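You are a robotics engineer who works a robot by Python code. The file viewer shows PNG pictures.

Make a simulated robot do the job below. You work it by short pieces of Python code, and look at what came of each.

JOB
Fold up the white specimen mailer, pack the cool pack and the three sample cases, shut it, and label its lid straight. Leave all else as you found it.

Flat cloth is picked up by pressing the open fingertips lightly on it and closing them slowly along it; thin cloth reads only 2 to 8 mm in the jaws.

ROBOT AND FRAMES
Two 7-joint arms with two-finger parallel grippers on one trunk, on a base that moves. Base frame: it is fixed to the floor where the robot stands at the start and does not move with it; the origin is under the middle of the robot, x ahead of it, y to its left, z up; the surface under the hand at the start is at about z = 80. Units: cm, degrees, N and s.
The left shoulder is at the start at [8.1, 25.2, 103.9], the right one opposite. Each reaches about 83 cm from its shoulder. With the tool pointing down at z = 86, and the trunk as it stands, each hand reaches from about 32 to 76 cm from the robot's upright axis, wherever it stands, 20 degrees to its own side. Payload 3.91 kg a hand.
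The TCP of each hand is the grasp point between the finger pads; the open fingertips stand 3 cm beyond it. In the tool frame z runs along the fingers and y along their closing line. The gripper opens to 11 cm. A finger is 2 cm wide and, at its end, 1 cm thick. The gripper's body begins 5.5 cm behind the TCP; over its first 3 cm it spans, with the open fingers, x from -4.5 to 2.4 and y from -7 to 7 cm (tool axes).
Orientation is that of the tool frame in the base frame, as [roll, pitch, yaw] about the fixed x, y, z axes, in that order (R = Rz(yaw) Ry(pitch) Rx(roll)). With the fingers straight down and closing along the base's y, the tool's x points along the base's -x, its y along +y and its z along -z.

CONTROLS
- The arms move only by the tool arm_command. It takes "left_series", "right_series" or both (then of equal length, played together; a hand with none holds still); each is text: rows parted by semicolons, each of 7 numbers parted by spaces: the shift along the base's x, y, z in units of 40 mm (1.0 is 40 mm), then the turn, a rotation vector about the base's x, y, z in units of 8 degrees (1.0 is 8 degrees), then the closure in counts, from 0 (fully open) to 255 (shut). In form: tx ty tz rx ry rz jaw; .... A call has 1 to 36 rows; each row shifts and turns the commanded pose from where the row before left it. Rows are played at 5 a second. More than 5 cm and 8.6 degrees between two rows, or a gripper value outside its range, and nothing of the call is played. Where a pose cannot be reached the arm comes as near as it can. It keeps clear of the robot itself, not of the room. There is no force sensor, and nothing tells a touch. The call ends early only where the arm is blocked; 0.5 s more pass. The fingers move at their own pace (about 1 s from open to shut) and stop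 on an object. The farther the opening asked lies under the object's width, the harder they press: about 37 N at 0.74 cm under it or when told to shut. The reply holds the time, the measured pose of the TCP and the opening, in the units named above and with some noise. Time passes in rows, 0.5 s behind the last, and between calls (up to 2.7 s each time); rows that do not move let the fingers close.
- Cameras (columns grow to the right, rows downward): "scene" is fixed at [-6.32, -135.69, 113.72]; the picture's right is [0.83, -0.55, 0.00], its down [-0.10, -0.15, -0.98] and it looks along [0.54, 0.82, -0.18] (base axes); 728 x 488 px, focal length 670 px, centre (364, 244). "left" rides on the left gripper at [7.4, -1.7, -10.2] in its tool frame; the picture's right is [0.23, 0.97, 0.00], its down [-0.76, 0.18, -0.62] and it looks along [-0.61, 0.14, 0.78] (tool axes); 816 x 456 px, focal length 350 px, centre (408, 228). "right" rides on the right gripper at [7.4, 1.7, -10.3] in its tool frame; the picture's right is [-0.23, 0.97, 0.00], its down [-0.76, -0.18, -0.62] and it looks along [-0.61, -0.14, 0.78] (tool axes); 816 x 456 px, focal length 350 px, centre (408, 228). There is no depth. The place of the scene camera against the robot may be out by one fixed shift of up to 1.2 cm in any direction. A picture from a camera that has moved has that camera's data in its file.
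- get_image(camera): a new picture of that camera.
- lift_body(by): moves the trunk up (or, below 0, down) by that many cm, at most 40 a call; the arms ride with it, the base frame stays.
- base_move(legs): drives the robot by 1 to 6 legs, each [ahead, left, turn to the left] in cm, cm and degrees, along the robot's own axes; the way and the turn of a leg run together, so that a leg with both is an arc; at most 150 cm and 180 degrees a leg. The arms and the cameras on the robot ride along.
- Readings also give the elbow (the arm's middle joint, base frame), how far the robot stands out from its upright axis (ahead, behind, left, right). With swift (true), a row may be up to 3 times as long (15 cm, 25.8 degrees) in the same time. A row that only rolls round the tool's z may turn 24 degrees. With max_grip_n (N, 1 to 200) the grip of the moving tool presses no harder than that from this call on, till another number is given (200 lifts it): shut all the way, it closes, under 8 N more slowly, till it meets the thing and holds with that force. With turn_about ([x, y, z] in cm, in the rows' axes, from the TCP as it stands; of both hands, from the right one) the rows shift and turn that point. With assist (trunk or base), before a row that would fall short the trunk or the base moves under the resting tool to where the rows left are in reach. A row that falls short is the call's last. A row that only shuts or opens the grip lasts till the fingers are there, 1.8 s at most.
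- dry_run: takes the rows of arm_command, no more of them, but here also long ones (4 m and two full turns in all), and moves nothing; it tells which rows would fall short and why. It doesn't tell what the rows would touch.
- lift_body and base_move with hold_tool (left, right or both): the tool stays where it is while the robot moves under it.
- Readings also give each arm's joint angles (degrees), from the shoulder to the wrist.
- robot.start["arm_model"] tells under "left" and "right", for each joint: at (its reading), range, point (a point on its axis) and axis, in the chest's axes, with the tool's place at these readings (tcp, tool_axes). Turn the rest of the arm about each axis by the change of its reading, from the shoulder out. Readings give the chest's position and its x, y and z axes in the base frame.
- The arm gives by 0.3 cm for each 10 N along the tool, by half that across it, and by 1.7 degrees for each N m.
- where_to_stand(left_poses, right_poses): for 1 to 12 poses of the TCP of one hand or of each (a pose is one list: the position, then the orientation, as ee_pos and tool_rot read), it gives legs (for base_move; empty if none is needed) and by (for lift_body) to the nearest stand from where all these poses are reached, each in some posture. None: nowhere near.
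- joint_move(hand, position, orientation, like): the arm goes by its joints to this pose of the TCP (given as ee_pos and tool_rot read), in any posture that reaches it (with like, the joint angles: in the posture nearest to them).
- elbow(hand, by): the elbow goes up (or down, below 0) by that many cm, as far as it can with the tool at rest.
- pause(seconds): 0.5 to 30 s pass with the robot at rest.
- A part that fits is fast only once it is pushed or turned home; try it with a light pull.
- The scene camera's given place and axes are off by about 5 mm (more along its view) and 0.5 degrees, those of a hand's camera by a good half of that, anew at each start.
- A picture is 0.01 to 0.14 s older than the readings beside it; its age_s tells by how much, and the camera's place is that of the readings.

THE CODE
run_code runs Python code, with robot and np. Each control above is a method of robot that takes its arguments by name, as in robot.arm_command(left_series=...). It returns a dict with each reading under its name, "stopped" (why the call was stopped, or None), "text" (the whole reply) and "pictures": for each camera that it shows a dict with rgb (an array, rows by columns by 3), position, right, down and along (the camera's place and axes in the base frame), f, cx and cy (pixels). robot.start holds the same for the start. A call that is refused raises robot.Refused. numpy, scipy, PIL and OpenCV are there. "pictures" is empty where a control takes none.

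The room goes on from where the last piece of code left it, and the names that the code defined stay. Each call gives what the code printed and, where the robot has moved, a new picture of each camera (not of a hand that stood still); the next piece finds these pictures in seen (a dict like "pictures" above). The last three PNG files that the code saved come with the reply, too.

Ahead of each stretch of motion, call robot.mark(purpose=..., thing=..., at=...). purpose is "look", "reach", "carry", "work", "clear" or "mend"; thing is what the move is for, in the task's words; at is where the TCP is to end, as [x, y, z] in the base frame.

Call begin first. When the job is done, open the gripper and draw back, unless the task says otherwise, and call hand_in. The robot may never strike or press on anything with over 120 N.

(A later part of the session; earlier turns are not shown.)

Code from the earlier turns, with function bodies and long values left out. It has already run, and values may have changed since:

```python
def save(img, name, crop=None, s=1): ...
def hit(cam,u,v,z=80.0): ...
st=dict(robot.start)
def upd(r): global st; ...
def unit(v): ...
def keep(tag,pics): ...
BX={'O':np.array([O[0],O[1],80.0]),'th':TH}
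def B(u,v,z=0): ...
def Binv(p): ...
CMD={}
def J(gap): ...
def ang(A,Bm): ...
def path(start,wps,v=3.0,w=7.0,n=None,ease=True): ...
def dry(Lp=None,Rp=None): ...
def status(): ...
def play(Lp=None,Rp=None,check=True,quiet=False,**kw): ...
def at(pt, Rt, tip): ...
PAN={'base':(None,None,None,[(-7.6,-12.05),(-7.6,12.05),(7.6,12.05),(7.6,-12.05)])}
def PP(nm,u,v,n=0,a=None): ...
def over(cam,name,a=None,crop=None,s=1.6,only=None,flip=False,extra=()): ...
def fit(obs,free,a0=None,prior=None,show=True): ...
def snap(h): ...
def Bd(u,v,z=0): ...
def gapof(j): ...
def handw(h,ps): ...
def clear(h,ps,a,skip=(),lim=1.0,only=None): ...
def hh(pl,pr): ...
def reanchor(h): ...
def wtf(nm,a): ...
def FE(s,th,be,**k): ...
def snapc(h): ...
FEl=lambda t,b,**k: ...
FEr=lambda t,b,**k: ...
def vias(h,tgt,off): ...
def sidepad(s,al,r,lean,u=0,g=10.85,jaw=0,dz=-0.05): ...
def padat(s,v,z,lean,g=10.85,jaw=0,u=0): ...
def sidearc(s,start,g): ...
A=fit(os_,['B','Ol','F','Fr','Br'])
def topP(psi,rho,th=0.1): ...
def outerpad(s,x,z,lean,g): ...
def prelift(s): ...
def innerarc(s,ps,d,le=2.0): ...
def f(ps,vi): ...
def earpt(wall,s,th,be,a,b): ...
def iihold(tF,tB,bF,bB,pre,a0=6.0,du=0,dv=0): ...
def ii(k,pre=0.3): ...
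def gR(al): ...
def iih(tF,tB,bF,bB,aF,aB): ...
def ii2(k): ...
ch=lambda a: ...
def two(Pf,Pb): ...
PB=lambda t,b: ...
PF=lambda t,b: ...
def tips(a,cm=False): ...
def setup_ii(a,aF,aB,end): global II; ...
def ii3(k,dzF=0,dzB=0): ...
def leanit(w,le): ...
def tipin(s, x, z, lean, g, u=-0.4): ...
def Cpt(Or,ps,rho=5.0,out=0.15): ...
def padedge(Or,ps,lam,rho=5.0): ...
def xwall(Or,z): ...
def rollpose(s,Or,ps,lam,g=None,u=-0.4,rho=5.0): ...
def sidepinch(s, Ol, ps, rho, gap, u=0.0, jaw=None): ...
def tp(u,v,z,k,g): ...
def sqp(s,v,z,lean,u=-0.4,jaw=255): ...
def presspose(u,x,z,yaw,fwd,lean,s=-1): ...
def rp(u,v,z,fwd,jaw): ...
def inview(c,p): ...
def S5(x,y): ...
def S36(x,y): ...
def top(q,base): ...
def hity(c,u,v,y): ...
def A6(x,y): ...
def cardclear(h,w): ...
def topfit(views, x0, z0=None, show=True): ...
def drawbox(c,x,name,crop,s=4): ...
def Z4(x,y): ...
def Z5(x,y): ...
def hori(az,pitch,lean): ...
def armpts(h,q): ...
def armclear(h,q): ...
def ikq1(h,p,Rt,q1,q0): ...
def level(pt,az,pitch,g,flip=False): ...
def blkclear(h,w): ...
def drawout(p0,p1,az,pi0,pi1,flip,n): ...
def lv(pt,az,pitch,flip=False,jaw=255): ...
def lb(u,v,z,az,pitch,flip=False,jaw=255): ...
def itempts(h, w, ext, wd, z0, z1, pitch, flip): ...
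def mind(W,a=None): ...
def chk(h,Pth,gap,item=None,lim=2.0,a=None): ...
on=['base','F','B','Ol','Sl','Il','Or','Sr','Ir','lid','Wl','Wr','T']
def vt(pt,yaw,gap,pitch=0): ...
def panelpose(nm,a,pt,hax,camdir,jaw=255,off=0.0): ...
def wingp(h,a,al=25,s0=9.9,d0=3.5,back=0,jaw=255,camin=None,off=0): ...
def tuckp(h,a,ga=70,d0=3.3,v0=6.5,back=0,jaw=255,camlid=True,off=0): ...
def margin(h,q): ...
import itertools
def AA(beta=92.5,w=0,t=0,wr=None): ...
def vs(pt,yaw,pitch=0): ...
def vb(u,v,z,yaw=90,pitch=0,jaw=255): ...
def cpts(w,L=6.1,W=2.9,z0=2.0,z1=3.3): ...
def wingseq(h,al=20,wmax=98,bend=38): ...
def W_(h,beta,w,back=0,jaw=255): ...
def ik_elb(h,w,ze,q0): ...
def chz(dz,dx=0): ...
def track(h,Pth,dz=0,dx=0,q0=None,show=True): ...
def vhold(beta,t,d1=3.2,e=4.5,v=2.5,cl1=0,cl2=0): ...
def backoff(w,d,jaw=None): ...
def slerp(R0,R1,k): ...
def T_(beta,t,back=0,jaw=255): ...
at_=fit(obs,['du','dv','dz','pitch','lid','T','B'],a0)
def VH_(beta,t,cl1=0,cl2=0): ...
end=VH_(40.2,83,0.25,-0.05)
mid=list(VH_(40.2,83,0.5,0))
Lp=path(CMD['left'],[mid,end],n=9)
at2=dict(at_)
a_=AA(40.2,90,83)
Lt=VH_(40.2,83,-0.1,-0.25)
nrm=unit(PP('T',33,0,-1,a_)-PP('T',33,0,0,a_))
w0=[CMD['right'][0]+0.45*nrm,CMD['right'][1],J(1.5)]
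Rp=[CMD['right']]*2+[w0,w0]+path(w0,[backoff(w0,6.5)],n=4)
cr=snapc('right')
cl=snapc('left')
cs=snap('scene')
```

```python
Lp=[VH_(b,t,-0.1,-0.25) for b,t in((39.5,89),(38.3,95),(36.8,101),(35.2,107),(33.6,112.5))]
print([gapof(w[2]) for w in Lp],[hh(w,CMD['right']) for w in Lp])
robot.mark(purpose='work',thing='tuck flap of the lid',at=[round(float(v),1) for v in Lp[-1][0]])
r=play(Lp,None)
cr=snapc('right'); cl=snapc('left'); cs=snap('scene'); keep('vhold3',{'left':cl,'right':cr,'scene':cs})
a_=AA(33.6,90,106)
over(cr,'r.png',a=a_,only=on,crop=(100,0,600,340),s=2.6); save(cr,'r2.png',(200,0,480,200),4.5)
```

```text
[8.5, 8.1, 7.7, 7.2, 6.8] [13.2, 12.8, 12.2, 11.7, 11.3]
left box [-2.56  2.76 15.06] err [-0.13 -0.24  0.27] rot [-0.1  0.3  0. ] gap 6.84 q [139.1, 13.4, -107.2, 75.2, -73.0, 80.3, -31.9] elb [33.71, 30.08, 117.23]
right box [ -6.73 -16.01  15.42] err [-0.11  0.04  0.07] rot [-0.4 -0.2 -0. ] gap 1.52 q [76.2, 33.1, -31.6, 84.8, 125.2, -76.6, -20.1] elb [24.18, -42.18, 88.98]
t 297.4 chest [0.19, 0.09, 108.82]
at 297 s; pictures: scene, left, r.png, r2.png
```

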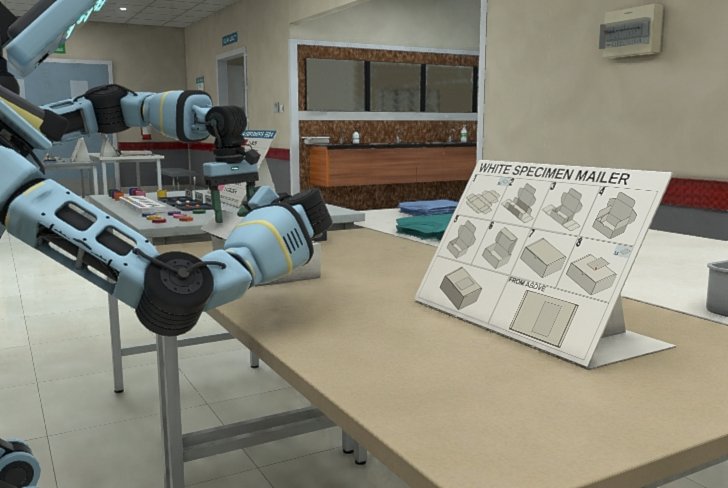

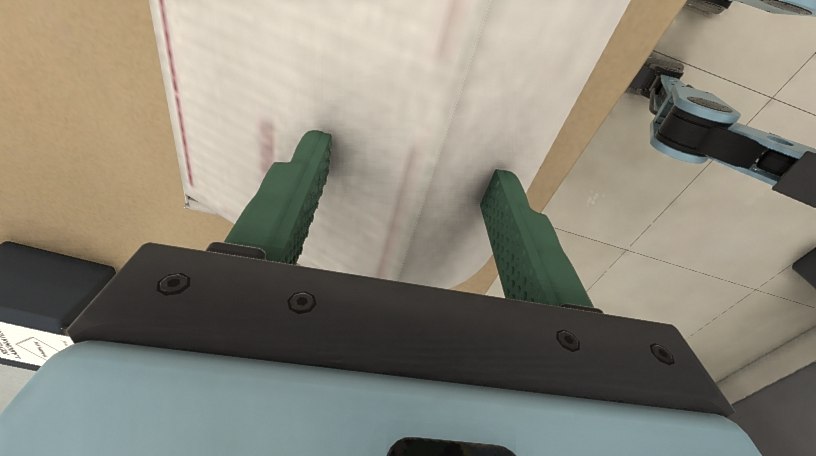

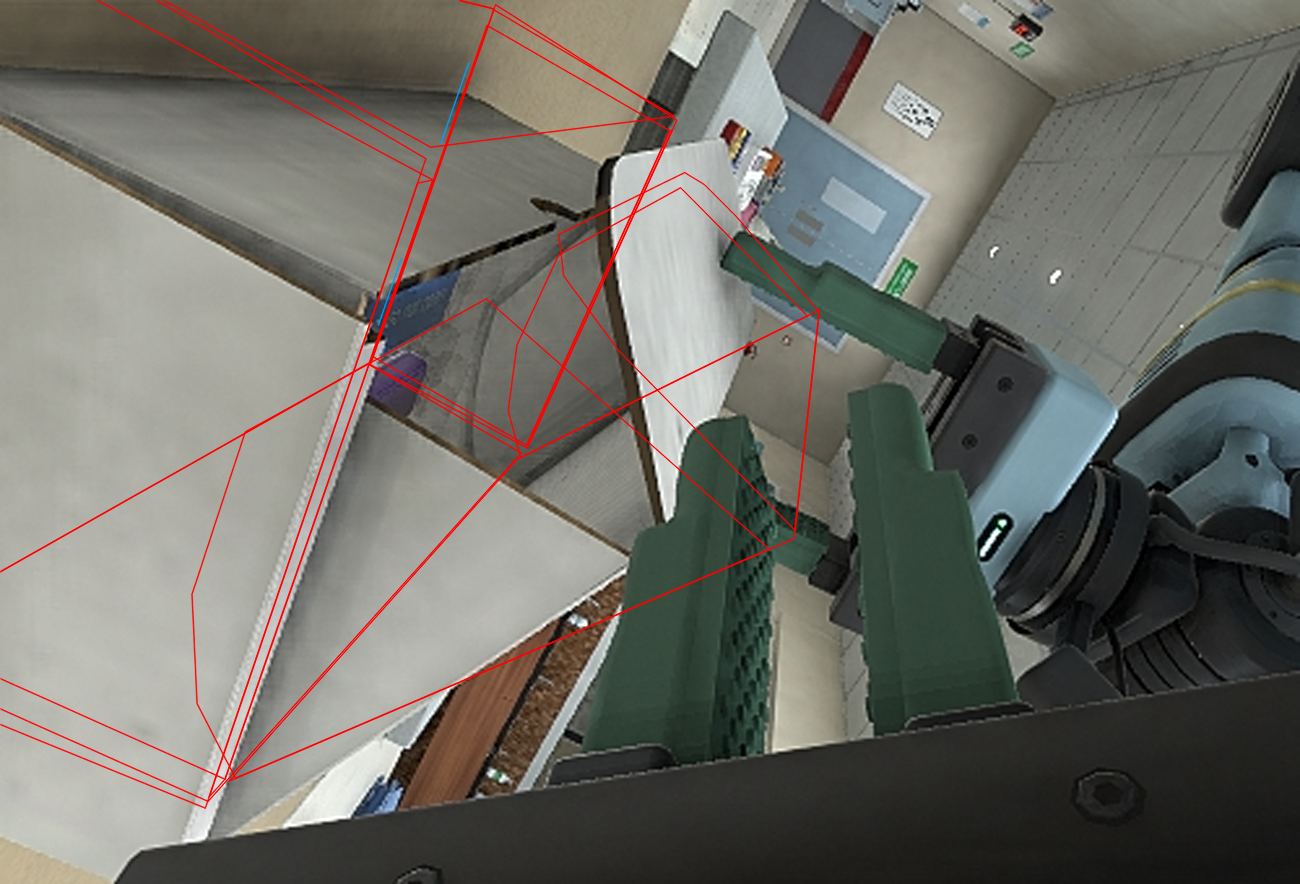

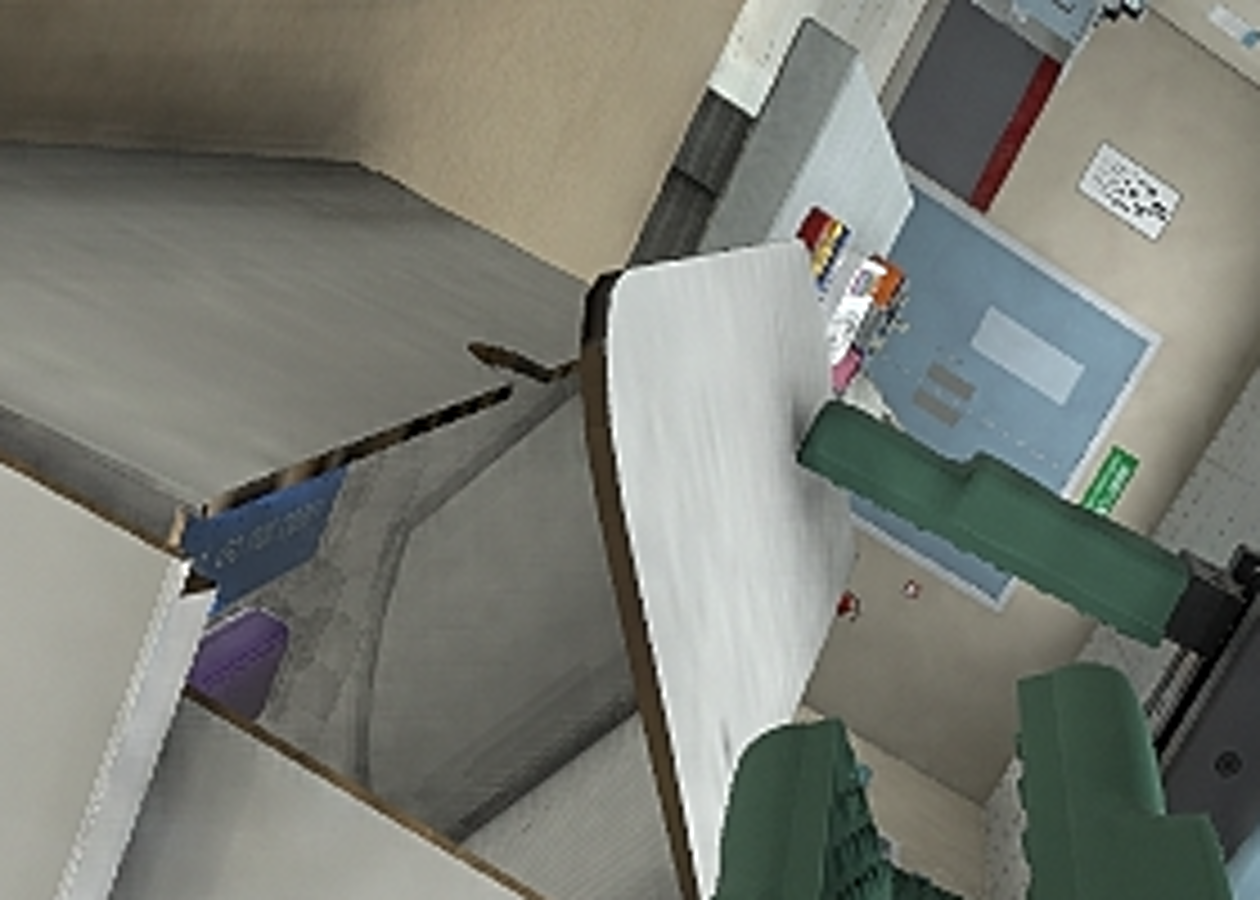

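```python
def z2(x,y,s=4.5,o=(200,0)): return (x/s+o[0]-0.5+0.5/s,y/s+o[1]-0.5+0.5/s)
obs=[(cr,'F',(-15,-11.7),z2(215,520)),(cr,'F',((-15,-11.7),(-15,11.7)),z2(508,398)),(cr,'F',(-7.6,11.7),z2(358,163)),(cr,'lid',((15.05,10.95),(30.15,10.95)),z2(560,765)),
(cr,'Wl',(21.6,17.45),z2(405,528)),(cr,'Wr',((27.3,-17.45),(29.6,-10.95)),z2(330,765)),(cr,'lid',((15.05,-10.95),(30.15,-10.95)),(310,235)),
(cl,'lid',(15.05,10.95),(191,199)),(cl,'lid',((15.05,10.95),(15.05,-10.95)),(153,5)),(cl,'lid',((30.15,10.95),(30.15,-10.95)),(440,160)),(cs,'Or',(7.75,-12.05),(321,277)),
(cr,'T',((37.05,8.2),(37.05,-8.2)),z2(700,250)),(cr,'T',((30.15,-10.55),(35,-10.55)),z2(635,700)),(cl,'T',((37.05,8.2),(37.05,-8.2)),(600,55))]
a0=AA(25,90,72); a0.update(du=3,dv=0,dz=0,pitch=0)
O_=BX['O'].copy(); th_=BX['th']
a1=fit(obs,['x','y','th','lid','T'],AA(25,90,72))
print('beta',180-a1['B']-a1['lid'],'tip',Binv(PP('T',37.05,0,0,a1)).round(2),'hinge',Binv(PP('T',30.15,0,0,a1)).round(2))
over(cr,'r.png',a=a1,only=on,crop=(0,0,600,340),s=2.2); over(cl,'l.png',a=a1,only=on,crop=(100,0,750,340),s=2.0); over(cs,'s.png',a=a1,only=on,crop=(190,170,340,300),s=6)
print(clear('left',CMD['left'],a1,lim=1.5)); print([Binv(CMD['left'][0]+CMD['left'][1]@[0,s*3.42,3]).round(2) for s in(1,-1)])
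```

```text
{'x': 59.06, 'y': 2.79, 'th': -0.53, 'lid': 69.11, 'T': 62.48} res [-1.1  0.4 -1.6 -0.6 -3.5 -0.3  0.1  0.6 -0.2  1.1 -5.6  1.  -5.7  2.
 -3.2  0.1  0.9  1.2 -0.3]
beta 23.58992910549881 tip [-11.26   0.     9.3 ] hinge [-5.89  0.   13.63]
[('f+', 'T', 0.0), ('f-', 'lid', 0.1)]
[array([-8.44,  2.85, 11.55]), array([-1.62,  2.87, 12.05])]
at 297 s; pictures: r.png, l.png, s.png
```

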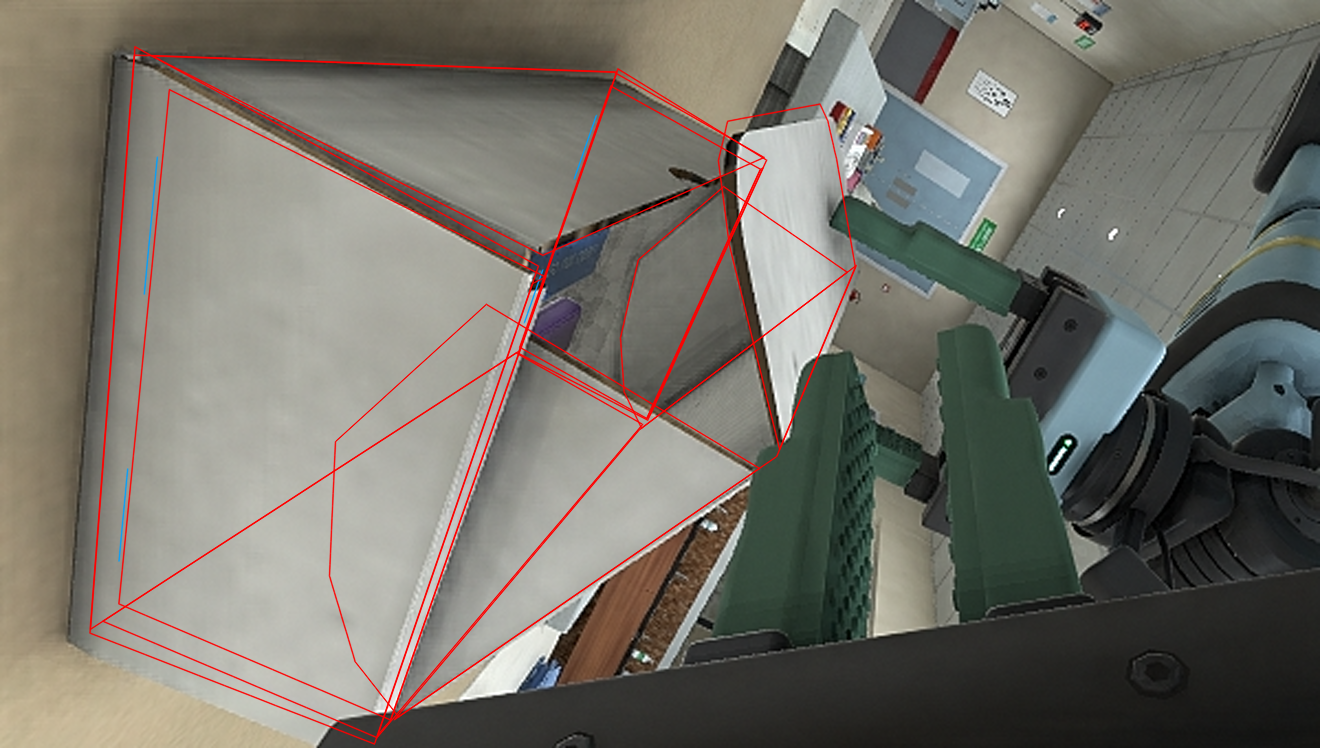

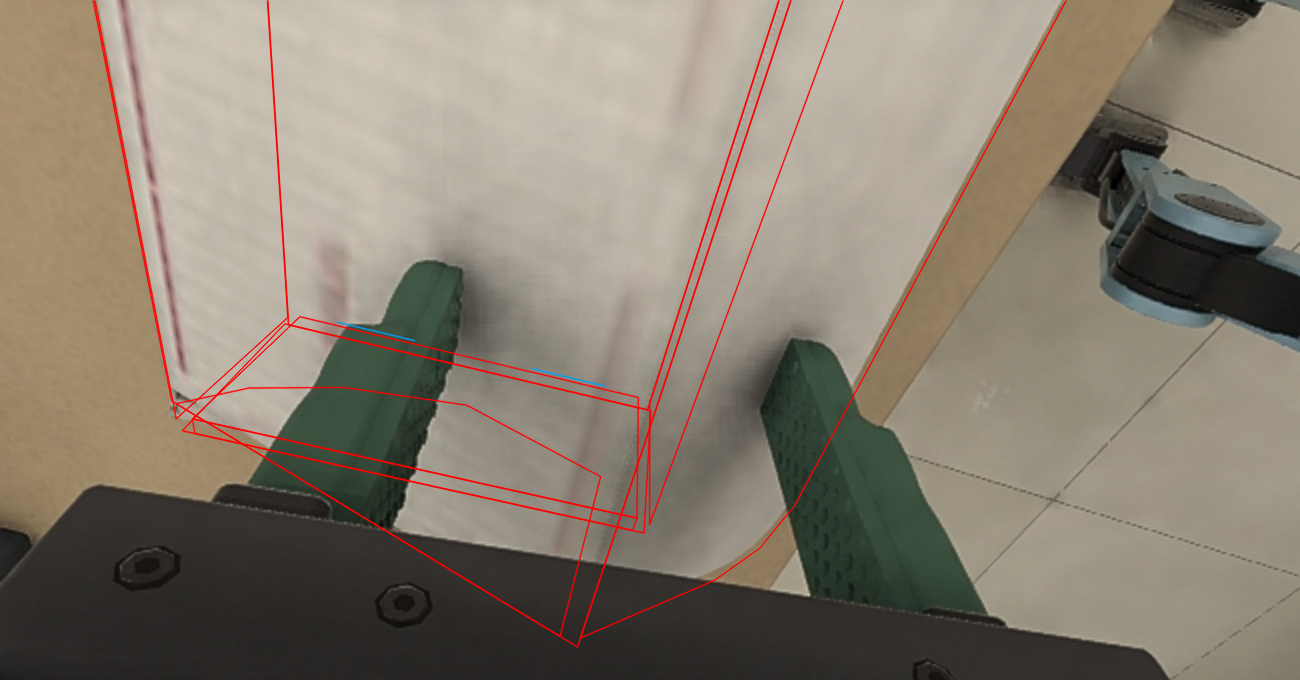

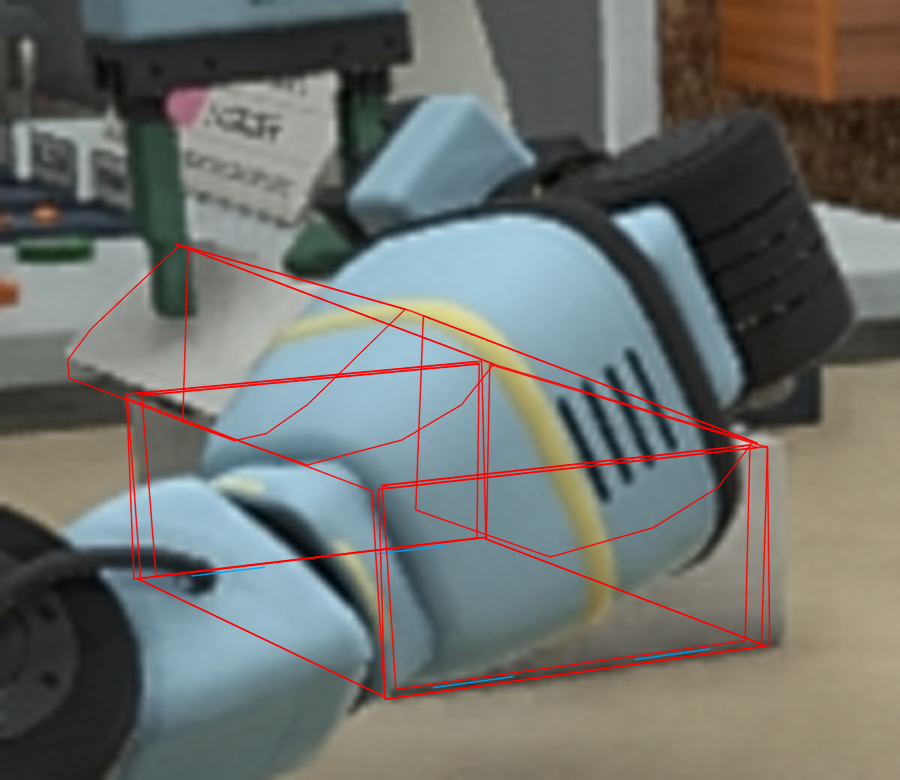

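```python
PAN['T']=(PAN['T'][0],PAN['T'][1],PAN['T'][2],[(30.15,-10.55),(34.8,-10.55),(36.3,-9.8),(36.98,-8.2),(36.98,8.2),(36.3,9.8),(34.8,10.55),(30.15,10.55)])
def brace(u=9.1,v=-1.8,z=4.8,yaw=10,pit=25,jaw=255):
    zt=Bd(-np.sin(np.radians(yaw))*np.cos(np.radians(pit)),np.cos(np.radians(yaw))*np.cos(np.radians(pit)),-np.sin(np.radians(pit)))
    x=Bd(-np.cos(np.radians(yaw)),-np.sin(np.radians(yaw)),0); Rt=np.c_[x,np.cross(zt,x),zt]
    return [at(B(u,v,z),Rt,[0,0,3]),Rt,jaw]
a31=AA(31,90,62)
br=brace(); print(clear('right',br,a31,lim=2.5),ang(br[1],CMD['right'][1]),cardclear('right',br))
def tableclr(P_):
    S=np.linspace(P_[3],P_[5],12); r=np.r_[6.8,6.5,6,5.5,5,5,5.5,6.5,7.3,7.5,7,6.8]
    dx=np.maximum(0,39.9+0.087*S[:,1]-S[:,0]); return round(float((np.hypot(dx,S[:,2]-80)-r).min()),1)
for dx in(9,12):
  for hold in(False,True):
    st0=[CMD['right'][0]+([0,0,0] if hold else [dx,0,0]),CMD['right'][1],255]
    Pth=[st0]+path(st0,[[B(8.5,-16,11.5),slerp(st0[1],br[1],0.7),255],brace(10,-7,6),br],n=9)
    o=track('right',Pth,0,dx,show=False)
    print(dx,hold,'err',round(max(e for _,e,_ in o),2),'table',[tableclr(P_) for _,_,P_ in o],o[-1][0].round(0),o[0][2][3].round(0),o[-1][2][3].round(0),o[-1][2][5].round(0))
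```

```text
[('f+', 'B', 0.1), ('f+', 'lid', 0.4), ('f+', 'Wr', 2.2), ('f-', 'B', 0.1), ('f-', 'Br', 2.1), ('f-', 'lid', 1.0), ('f-', 'Wr', 1.9), ('f-', 'Ir', 2.4), ('body', 'B', 0.1), ('body', 'Br', 0.4), ('body', 'lid', 0.2), ('body', 'Wr', 0.6), ('body', 'Or', 0.6), ('body', 'Sr', 1.0), ('body', 'Ir', 0.9), ('cam', 'lid', 2.2), ('cam', 'Wr', 2.1)] 45.562921168050025 {'f+': 31.8, 'f-': 30.9, 'body': 23.2, 'cam': 26.6, 'wrist': 13.8}
9 False err 0.0 table [3.0, 3.5, 4.8, 6.3, 7.7, 8.8, 8.7, 8.0, 7.2, 6.9] [ 97.   8. -51.  38. 113. -80.   5.] [ 33. -42.  89.] [ 42. -28.  96.] [ 71. -19.  94.]
9 True err 0.0 table [4.5, 3.9, 3.7, 4.8, 6.5, 8.2, 9.2, 8.1, 7.3, 6.9] [ 97.   8. -51.  38. 113. -80.   5.] [ 27. -46.  87.] [ 42. -28.  96.] [ 71. -19.  94.]
12 False err 0.0 table [2.4, 3.0, 4.1, 5.2, 6.1, 6.9, 7.1, 7.3, 6.7, 6.4] [ 92.  15. -52.  55. 112. -75.  13.] [ 36. -42.  89.] [ 43. -31.  93.] [ 71. -19.  94.]
12 True err 0.0 table [3.9, 3.2, 2.8, 3.7, 5.2, 6.4, 7.0, 7.3, 6.7, 6.4] [ 92.  15. -51.  55. 112. -75.  13.] [ 27. -48.  87.] [ 43. -31.  93.] [ 71. -19.  94.]
at 297 s; pictures: none, as the robot has not moved
```

```python
for v,yaw,pit in itertools.product((-2,-3.5),(10,15,20),(20,)):
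    br=brace(9.2,v,4.8,yaw,pit); W=handw('right',br)
    print(v,yaw,pit,{k:mind(p,a31) for k,p in W.items()},round(min(p[:,2].min() for p in W.values())-80,1),(br[0]-19*br[1][:,2]).round(0))
```

```text
-2 10 20 {'f+': ('B', 0.2), 'f-': ('B', 0.2), 'body': ('B', 0.2), 'cam': ('Wr', 2.6), 'wrist': ('Or', 5.6)} 2.6 [ 72. -20.  92.]
-2 15 20 {'f+': ('B', 0.2), 'f-': ('B', 0.3), 'body': ('B', 0.9), 'cam': ('Wr', 3.1), 'wrist': ('Or', 6.0)} 2.6 [ 73. -19.  92.]
-2 20 20 {'f+': ('B', 0.2), 'f-': ('B', 0.3), 'body': ('lid', 1.6), 'cam': ('Or', 3.4), 'wrist': ('Or', 6.6)} 2.6 [ 75. -19.  92.]
-3.5 10 20 {'f+': ('B', 0.2), 'f-': ('B', 0.2), 'body': ('B', 0.3), 'cam': ('Or', 4.0), 'wrist': ('Or', 6.8)} 2.6 [ 72. -21.  92.]
-3.5 15 20 {'f+': ('B', 0.2), 'f-': ('B', 0.3), 'body': ('B', 1.0), 'cam': ('Or', 4.4), 'wrist': ('Or', 7.2)} 2.6 [ 73. -21.  92.]
-3.5 20 20 {'f+': ('B', 0.2), 'f-': ('B', 0.3), 'body': ('B', 1.6), 'cam': ('Or', 4.7), 'wrist': ('Or', 7.7)} 2.6 [ 75. -20.  92.]
at 297 s; pictures: none, as the robot has not moved
```

```python
w=[CMD['right'][0]+[13,0,0],CMD['right'][1],CMD['right'][2]]
print([clear('right',[CMD['right'][0]+[d,0,0],w[1],w[2]],a1,lim=1.5) for d in(0,3,6,9,13)])
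robot.mark(purpose='mend',thing='back wall of the mailer (to stop it sliding)',at=[round(float(v),1) for v in w[0]])
r=upd(robot.base_move(legs=[[13,0,0]],hold_tool='left')); print(r['stopped'],st['robot x, y, heading'])
reanchor('left'); reanchor('right'); status()
cr=snapc('right'); cl=snapc('left'); cs=snap('scene'); keep('fwd13',{'left':cl,'right':cr,'scene':cs})
over(cr,'r.png',a=a1,only=on,crop=(0,0,600,340),s=2.2); over(cl,'l.png',a=a1,only=on,crop=(100,0,750,340),s=2.0)
```

```text
[[], [], [], [], []]
None [7.64, -0.19, -0.1]
left reading [53.82  5.67 94.97] cam [53.91  5.76 94.98] fk [53.94  5.61 94.96] old [53.84  5.7  94.79]
  rot [-0.18  0.29  0.01]
right reading [ 62.62 -13.32  95.53] cam [ 62.61 -13.24  95.39] fk [ 62.75 -13.41  95.46] old [ 49.54 -13.33  95.35]
  rot [-0.32 -0.17  0.09]
left box [-5.27  2.83 14.97] err [-0.07 -0.01  0.  ] rot [ 0.1 -0.   0. ] gap 6.83 q [145.7, 22.0, -106.8, 107.7, -74.2, 76.1, -9.2] elb [44.78, 34.9, 119.75]
right box [  3.71 -16.08  15.53] err [-0.04  0.    0.07] rot [-0.1 -0.  -0. ] gap 1.52 q [76.4, 33.2, -31.5, 84.9, 125.3, -76.6, -19.8] elb [37.38, -42.02, 89.18]
t 300.6 chest [13.52, -0.06, 108.6]
at 301 s; pictures: scene, right, r.png, l.png
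```

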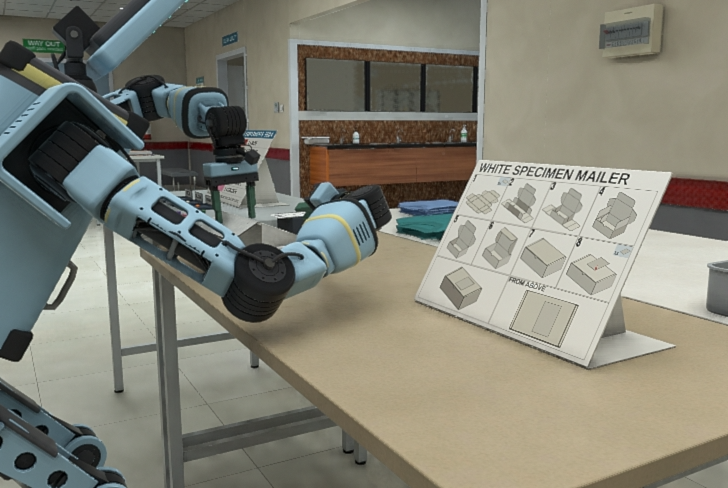

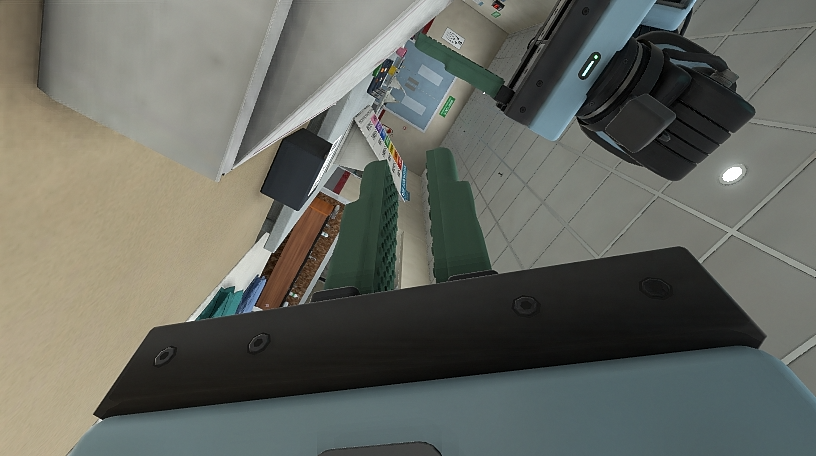

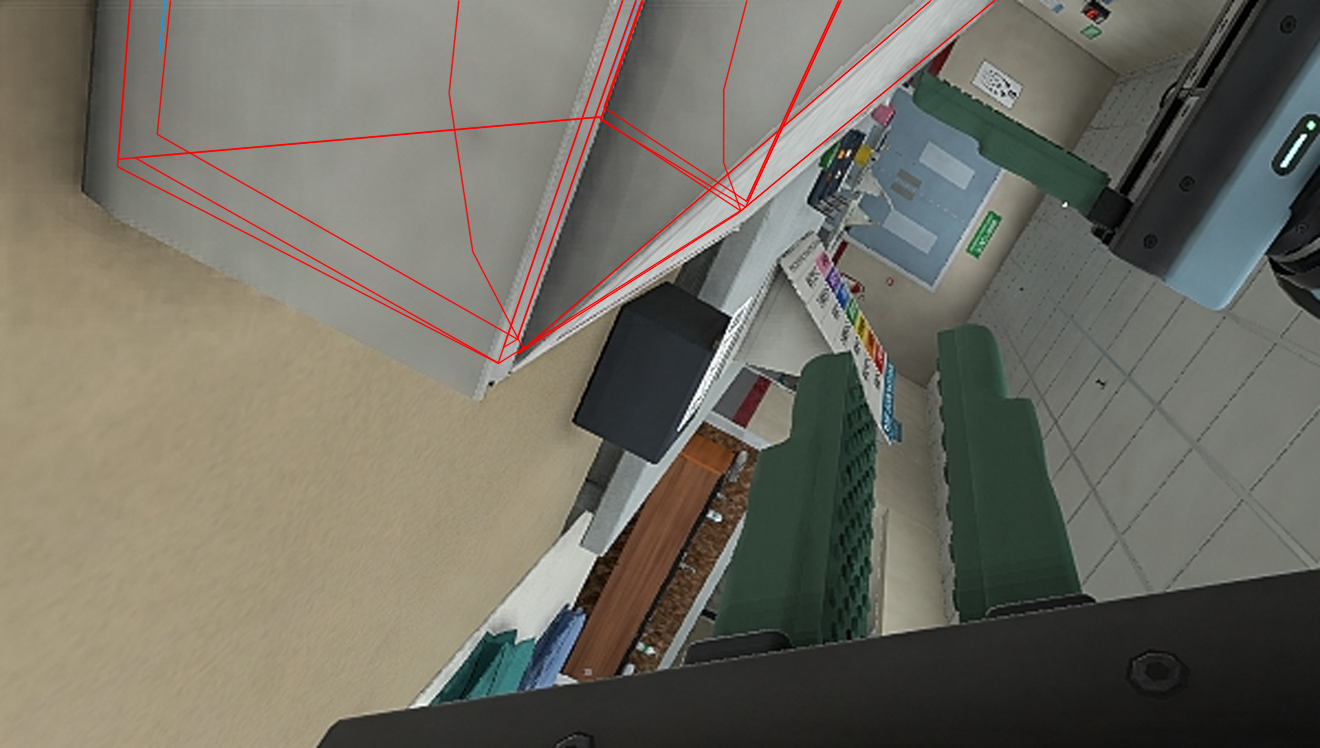

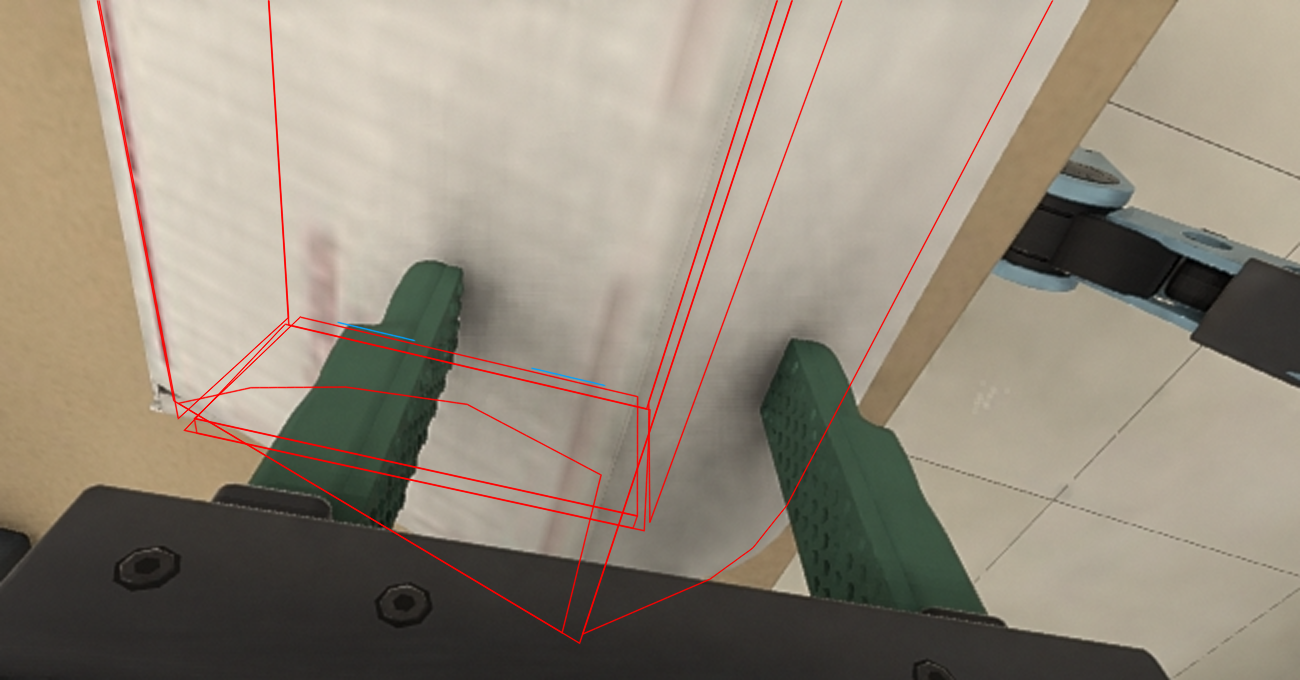

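```python
pb=hit(cr,38,87,z=80.1); pt=hit(cr,219,181,z=87.85); print(Binv(pb).round(2),Binv(pt).round(2))
obs=[(cl,'lid',(15.05,10.95),(181.5,194)),(cl,'lid',((15.05,10.95),(15.05,-10.95)),(144,5)),(cl,'lid',((30.15,10.95),(30.15,-10.95)),(435,160)),(cl,'T',((36.98,8.2),(36.98,-8.2)),(604,55)),
(cr,'lid',((15.05,-10.95),(30.15,-10.95)),(330,75)),(cr,'lid',(15.05,-10.95),(232,166))]
a2=fit(obs,['x','th','lid','T'],a1); print('beta',180-a2['B']-a2['lid'],Binv(pb).round(2),Binv(pt).round(2))
```

```text
[  8.24 -12.61   0.1 ] [  8.25 -12.79   7.85]
{'x': 59.38, 'th': -0.87, 'lid': 70.79, 'T': 55.62} res [-1.5  3.9 -1.9  1.3 -0.   0.7  0.8 -1. ]
beta 21.914226277512512 [  7.99 -12.57   0.1 ] [  8.   -12.74   7.85]
at 301 s; pictures: none, as the robot has not moved
```

```python
def VH_(beta,t,cl1=-0.1,cl2=-0.1): return vhold(beta,t,d1=4.8,e=5.0,v=0.3,cl1=cl1,cl2=cl2)
br=brace(9.1,-2.2,4.8,15,20); b1=brace(10.3,-5,5.6,15,20,255)
m1=[B(9.5,-15,11.5),slerp(CMD['right'][1],br[1],0.7),255]
Rp=path(CMD['right'],[m1,b1,brace(9.9,-2.4,4.9,15,20),br],v=2.6)
Lp=path(CMD['left'],[vhold(27,52,d1=3.8,e=4.5,v=2,cl1=0.2,cl2=0),VH_(32,54)],n=6)
a32=AA(32,90,54)
for w in Rp: print(Binv(w[0]).round(1),clear('right',w,a32,lim=1.3),hh(Lp[-1],w))
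print([gapof(w[2]) for w in Lp]); print(dry(Lp+[VH_(32,t) for t in(70,85,100,110)]+[VH_(21,110)],Rp))
o=track('right',Rp,show=False); print([tableclr(P_) for _,_,P_ in o],[armclear('right',q)[0] for q,_,_ in o])
assert not [1 for w in Rp[:-3] if clear('right',w,a32,lim=0.8)]
robot.mark(purpose='mend',thing='back wall of the mailer (to stop it sliding)',at=[round(float(v),1) for v in Rp[-1][0]])
r=play(Lp,Rp)
cr=snapc('right'); cl=snapc('left'); cs=snap('scene'); keep('braced',{'left':cl,'right':cr,'scene':cs})
over(cr,'r.png',a=a32,only=on,s=1.6); over(cl,'l.png',a=a32,only=on,crop=(100,0,750,340),s=2.0); over(cs,'s.png',a=a32,only=on,crop=(190,170,340,300),s=6)
```

```text
[  4.4 -16.   15.2] [] 11.0
[  5.9 -15.9  14.5] [] 12.5
[  7.3 -15.7  13.6] [] 13.1
[  8.5 -15.4  12.7] [] 13.5
[  9.3 -15.1  11.8] [] 13.8
[ 10.  -14.3  10.6] [] 13.8
[ 10.5 -12.5   9.1] [('f+', 'B', 1.0), ('f+', 'lid', 0.9), ('f-', 'B', 0.9), ('f-', 'lid', 0.9)] 13.1
[ 10.9 -10.1   7.7] [('f+', 'B', 1.1), ('f+', 'lid', 1.1), ('f-', 'B', 1.2)] 12.5
[11.  -7.7  6.6] [('f+', 'B', 1.2)] 12.0
[10.7 -5.3  6. ] [('f+', 'B', 1.0), ('f-', 'B', 1.0)] 11.5
[ 9.8 -4.9  5.8] [('f+', 'B', 0.1), ('f+', 'lid', 0.7), ('f-', 'B', 0.2), ('body', 'B', 0.8), ('body', 'Br', 1.1), ('body', 'lid', 0.9), ('body', 'Wr', 1.2)] 10.9
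[7.0, 7.2, 7.5, 7.9, 8.5, 8.8]
every row is in reach
[2.7, 3.7, 4.7, 5.5, 6.3, 6.6, 6.8, 6.4, 5.8, 5.2, 4.9] [14.8, 13.5, 12.5, 11.6, 11.1, 11.0, 12.0, 13.9, 16.0, 18.1, 18.6]
left box [-4.72  0.26 16.37] err [-0.06 -0.04 -0.09] rot [-0.3  0.   0.1] gap 8.85 q [142.9, 16.6, -103.5, 95.5, -64.5, 82.9, -16.6] elb [45.72, 31.8, 118.56]
right box [ 9.78 -4.66  5.9 ] err [-0.05  0.26  0.07] rot [-0.2 -0.1  0.2] gap 0.01 q [91.9, 13.1, -50.2, 49.9, 116.8, -80.7, 6.4] elb [44.63, -30.45, 93.15]
t 303.2 chest [13.53, -0.07, 108.56]
at 303 s; pictures: scene, right, left, r.png, l.png, s.png
```

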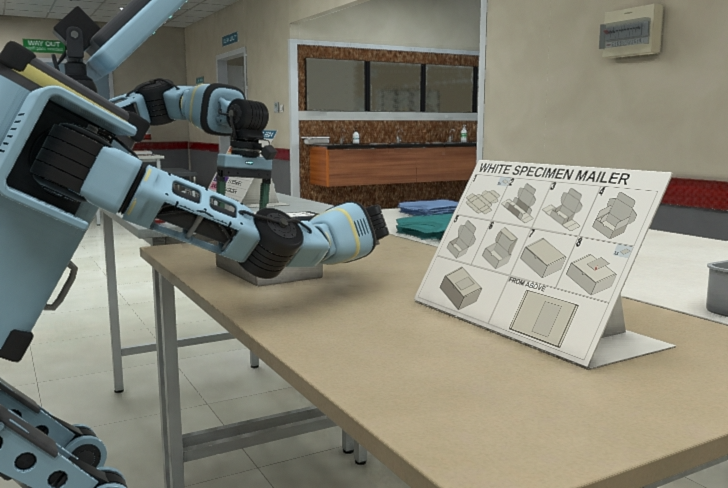

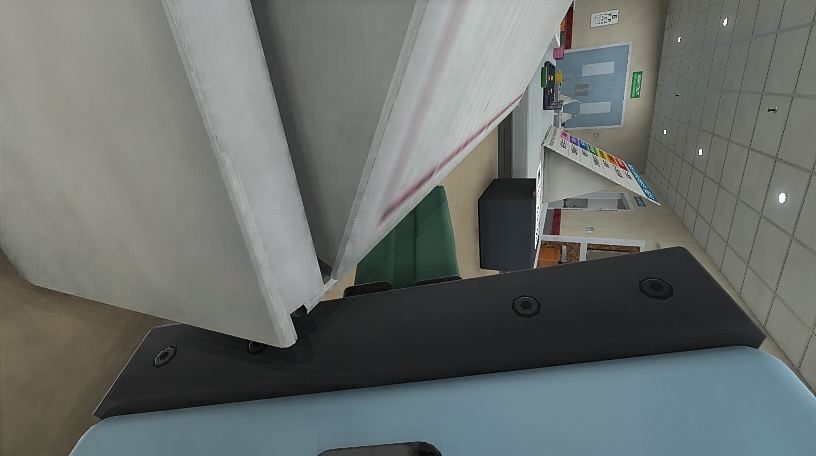

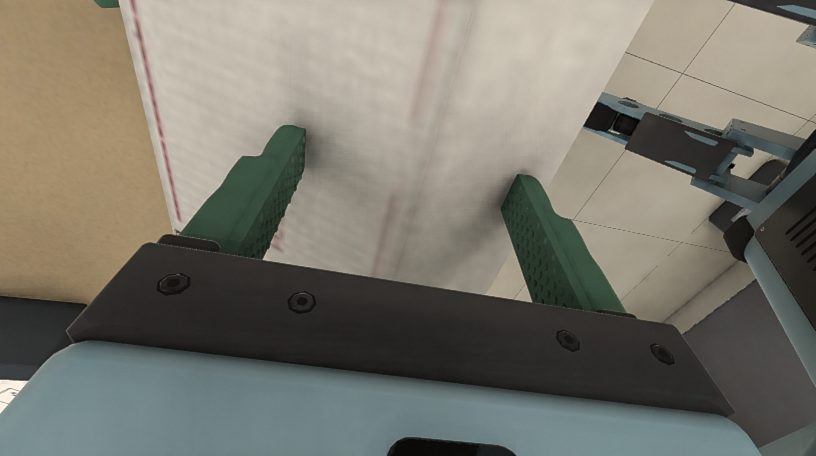

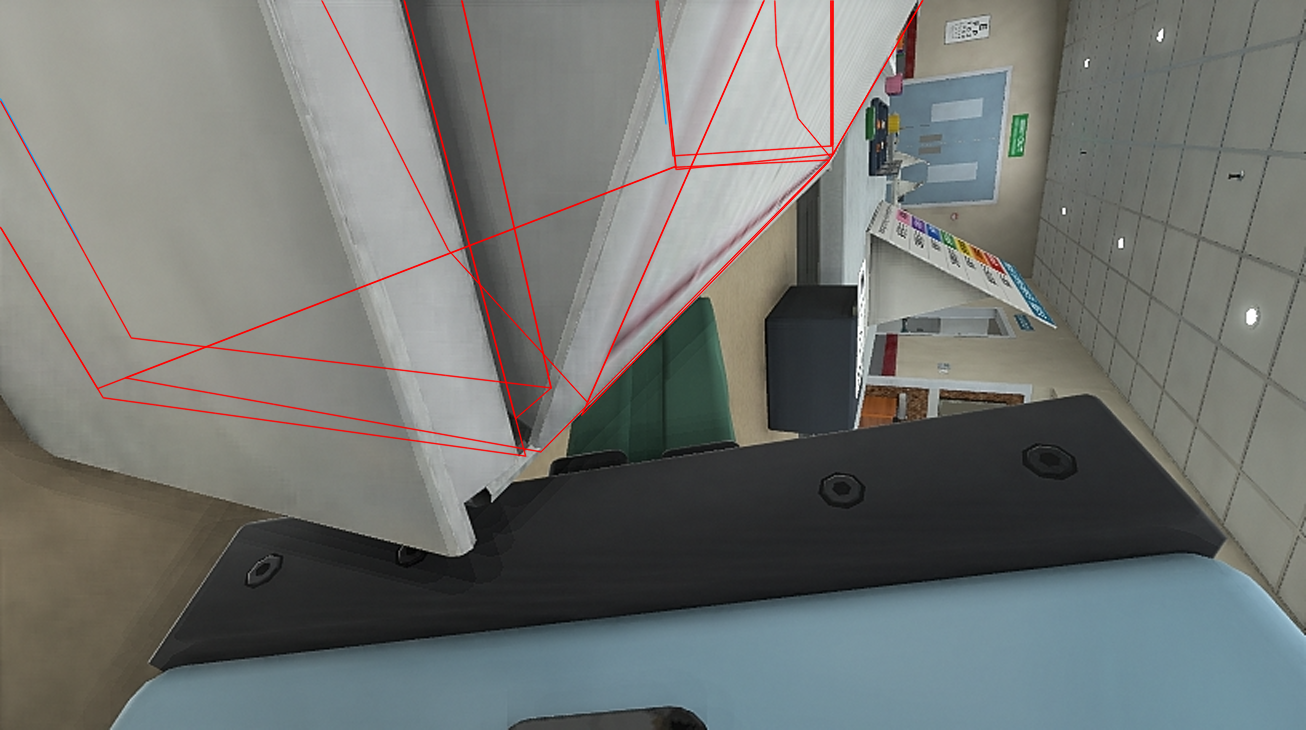

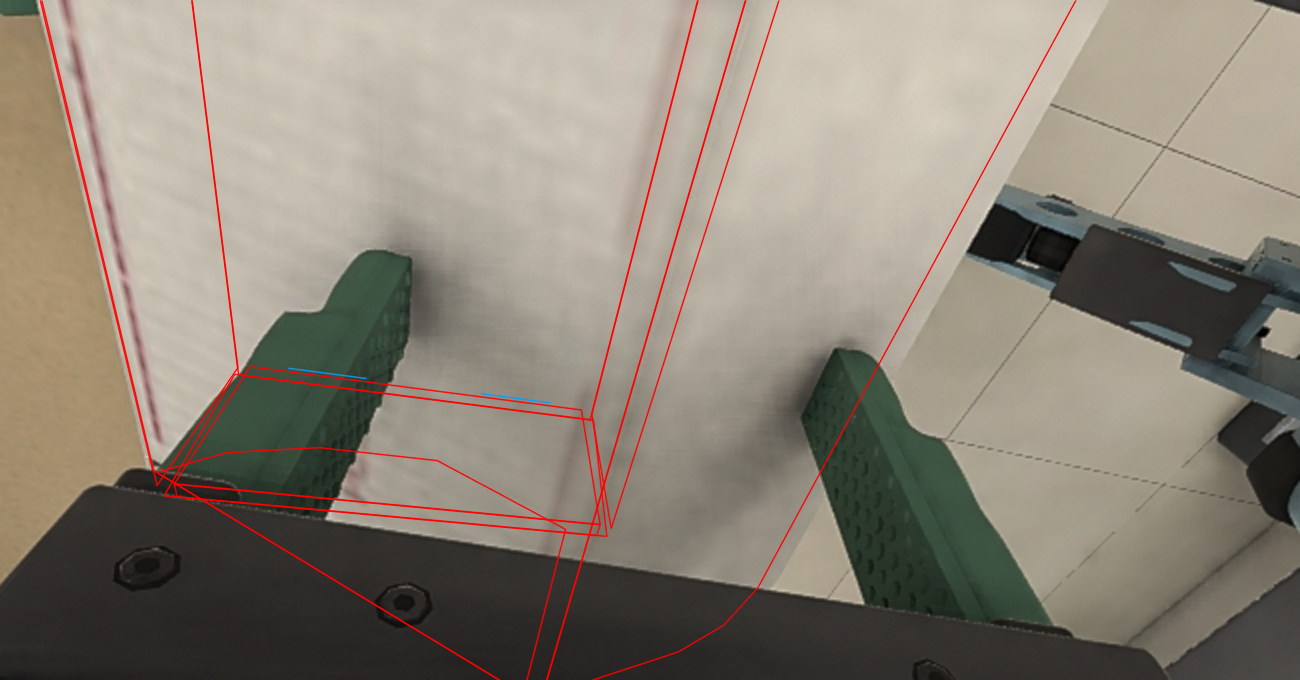

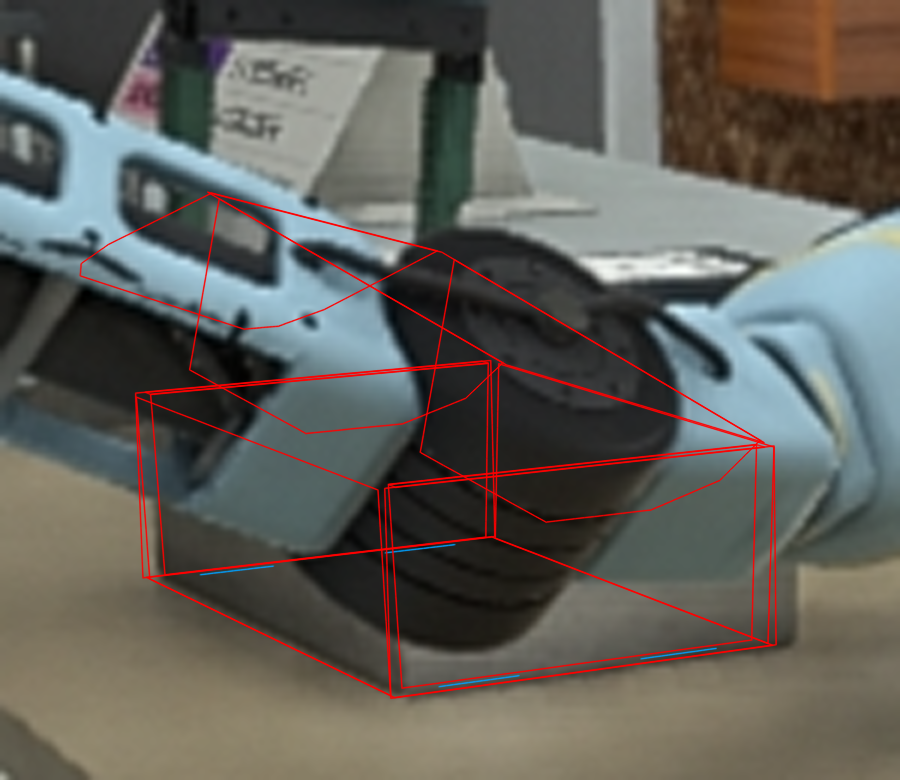

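```python
BX['O']=BX['O']+Bd(0.05,-0.45,0)
def VH_(beta,t,cl1=-0.1,cl2=-0.1): return vhold(beta,t,d1=4.8,e=5.0,v=0.75,cl1=cl1,cl2=cl2)
Lp=[VH_(32,t) for t in(64,73,81,89)]; print([gapof(w[2]) for w in Lp])
robot.mark(purpose='work',thing='tuck flap of the lid',at=[round(float(v),1) for v in Lp[-1][0]])
r=play(Lp,None)
cr=snapc('right'); cl=snapc('left'); cs=snap('scene'); keep('br89',{'left':cl,'right':cr,'scene':cs})
a_=AA(32,90,85)
over(cr,'r.png',a=a_,only=['lid','Sr','B'],s=1.6); over(cl,'l.png',a=a_,only=on,crop=(100,0,750,340),s=2.0)
```

```text
[8.4, 8.0, 7.6, 7.2]
left box [-4.87  0.56 15.35] err [-0.23 -0.18  0.07] rot [ 0.   0.3 -0. ] gap 7.21 q [147.9, 17.6, -107.6, 107.7, -79.4, 73.4, -4.6] elb [44.37, 32.42, 121.02]
right box [ 9.76 -4.25  5.94] err [-0.02  0.22  0.11] rot [-0.1 -0.2 -0. ] gap 0.01 q [92.0, 13.2, -50.1, 50.0, 116.8, -80.7, 6.5] elb [44.33, -30.55, 92.8]
t 304.4 chest [13.43, -0.0, 108.46]
at 304 s; pictures: scene, left, r.png, l.png
```

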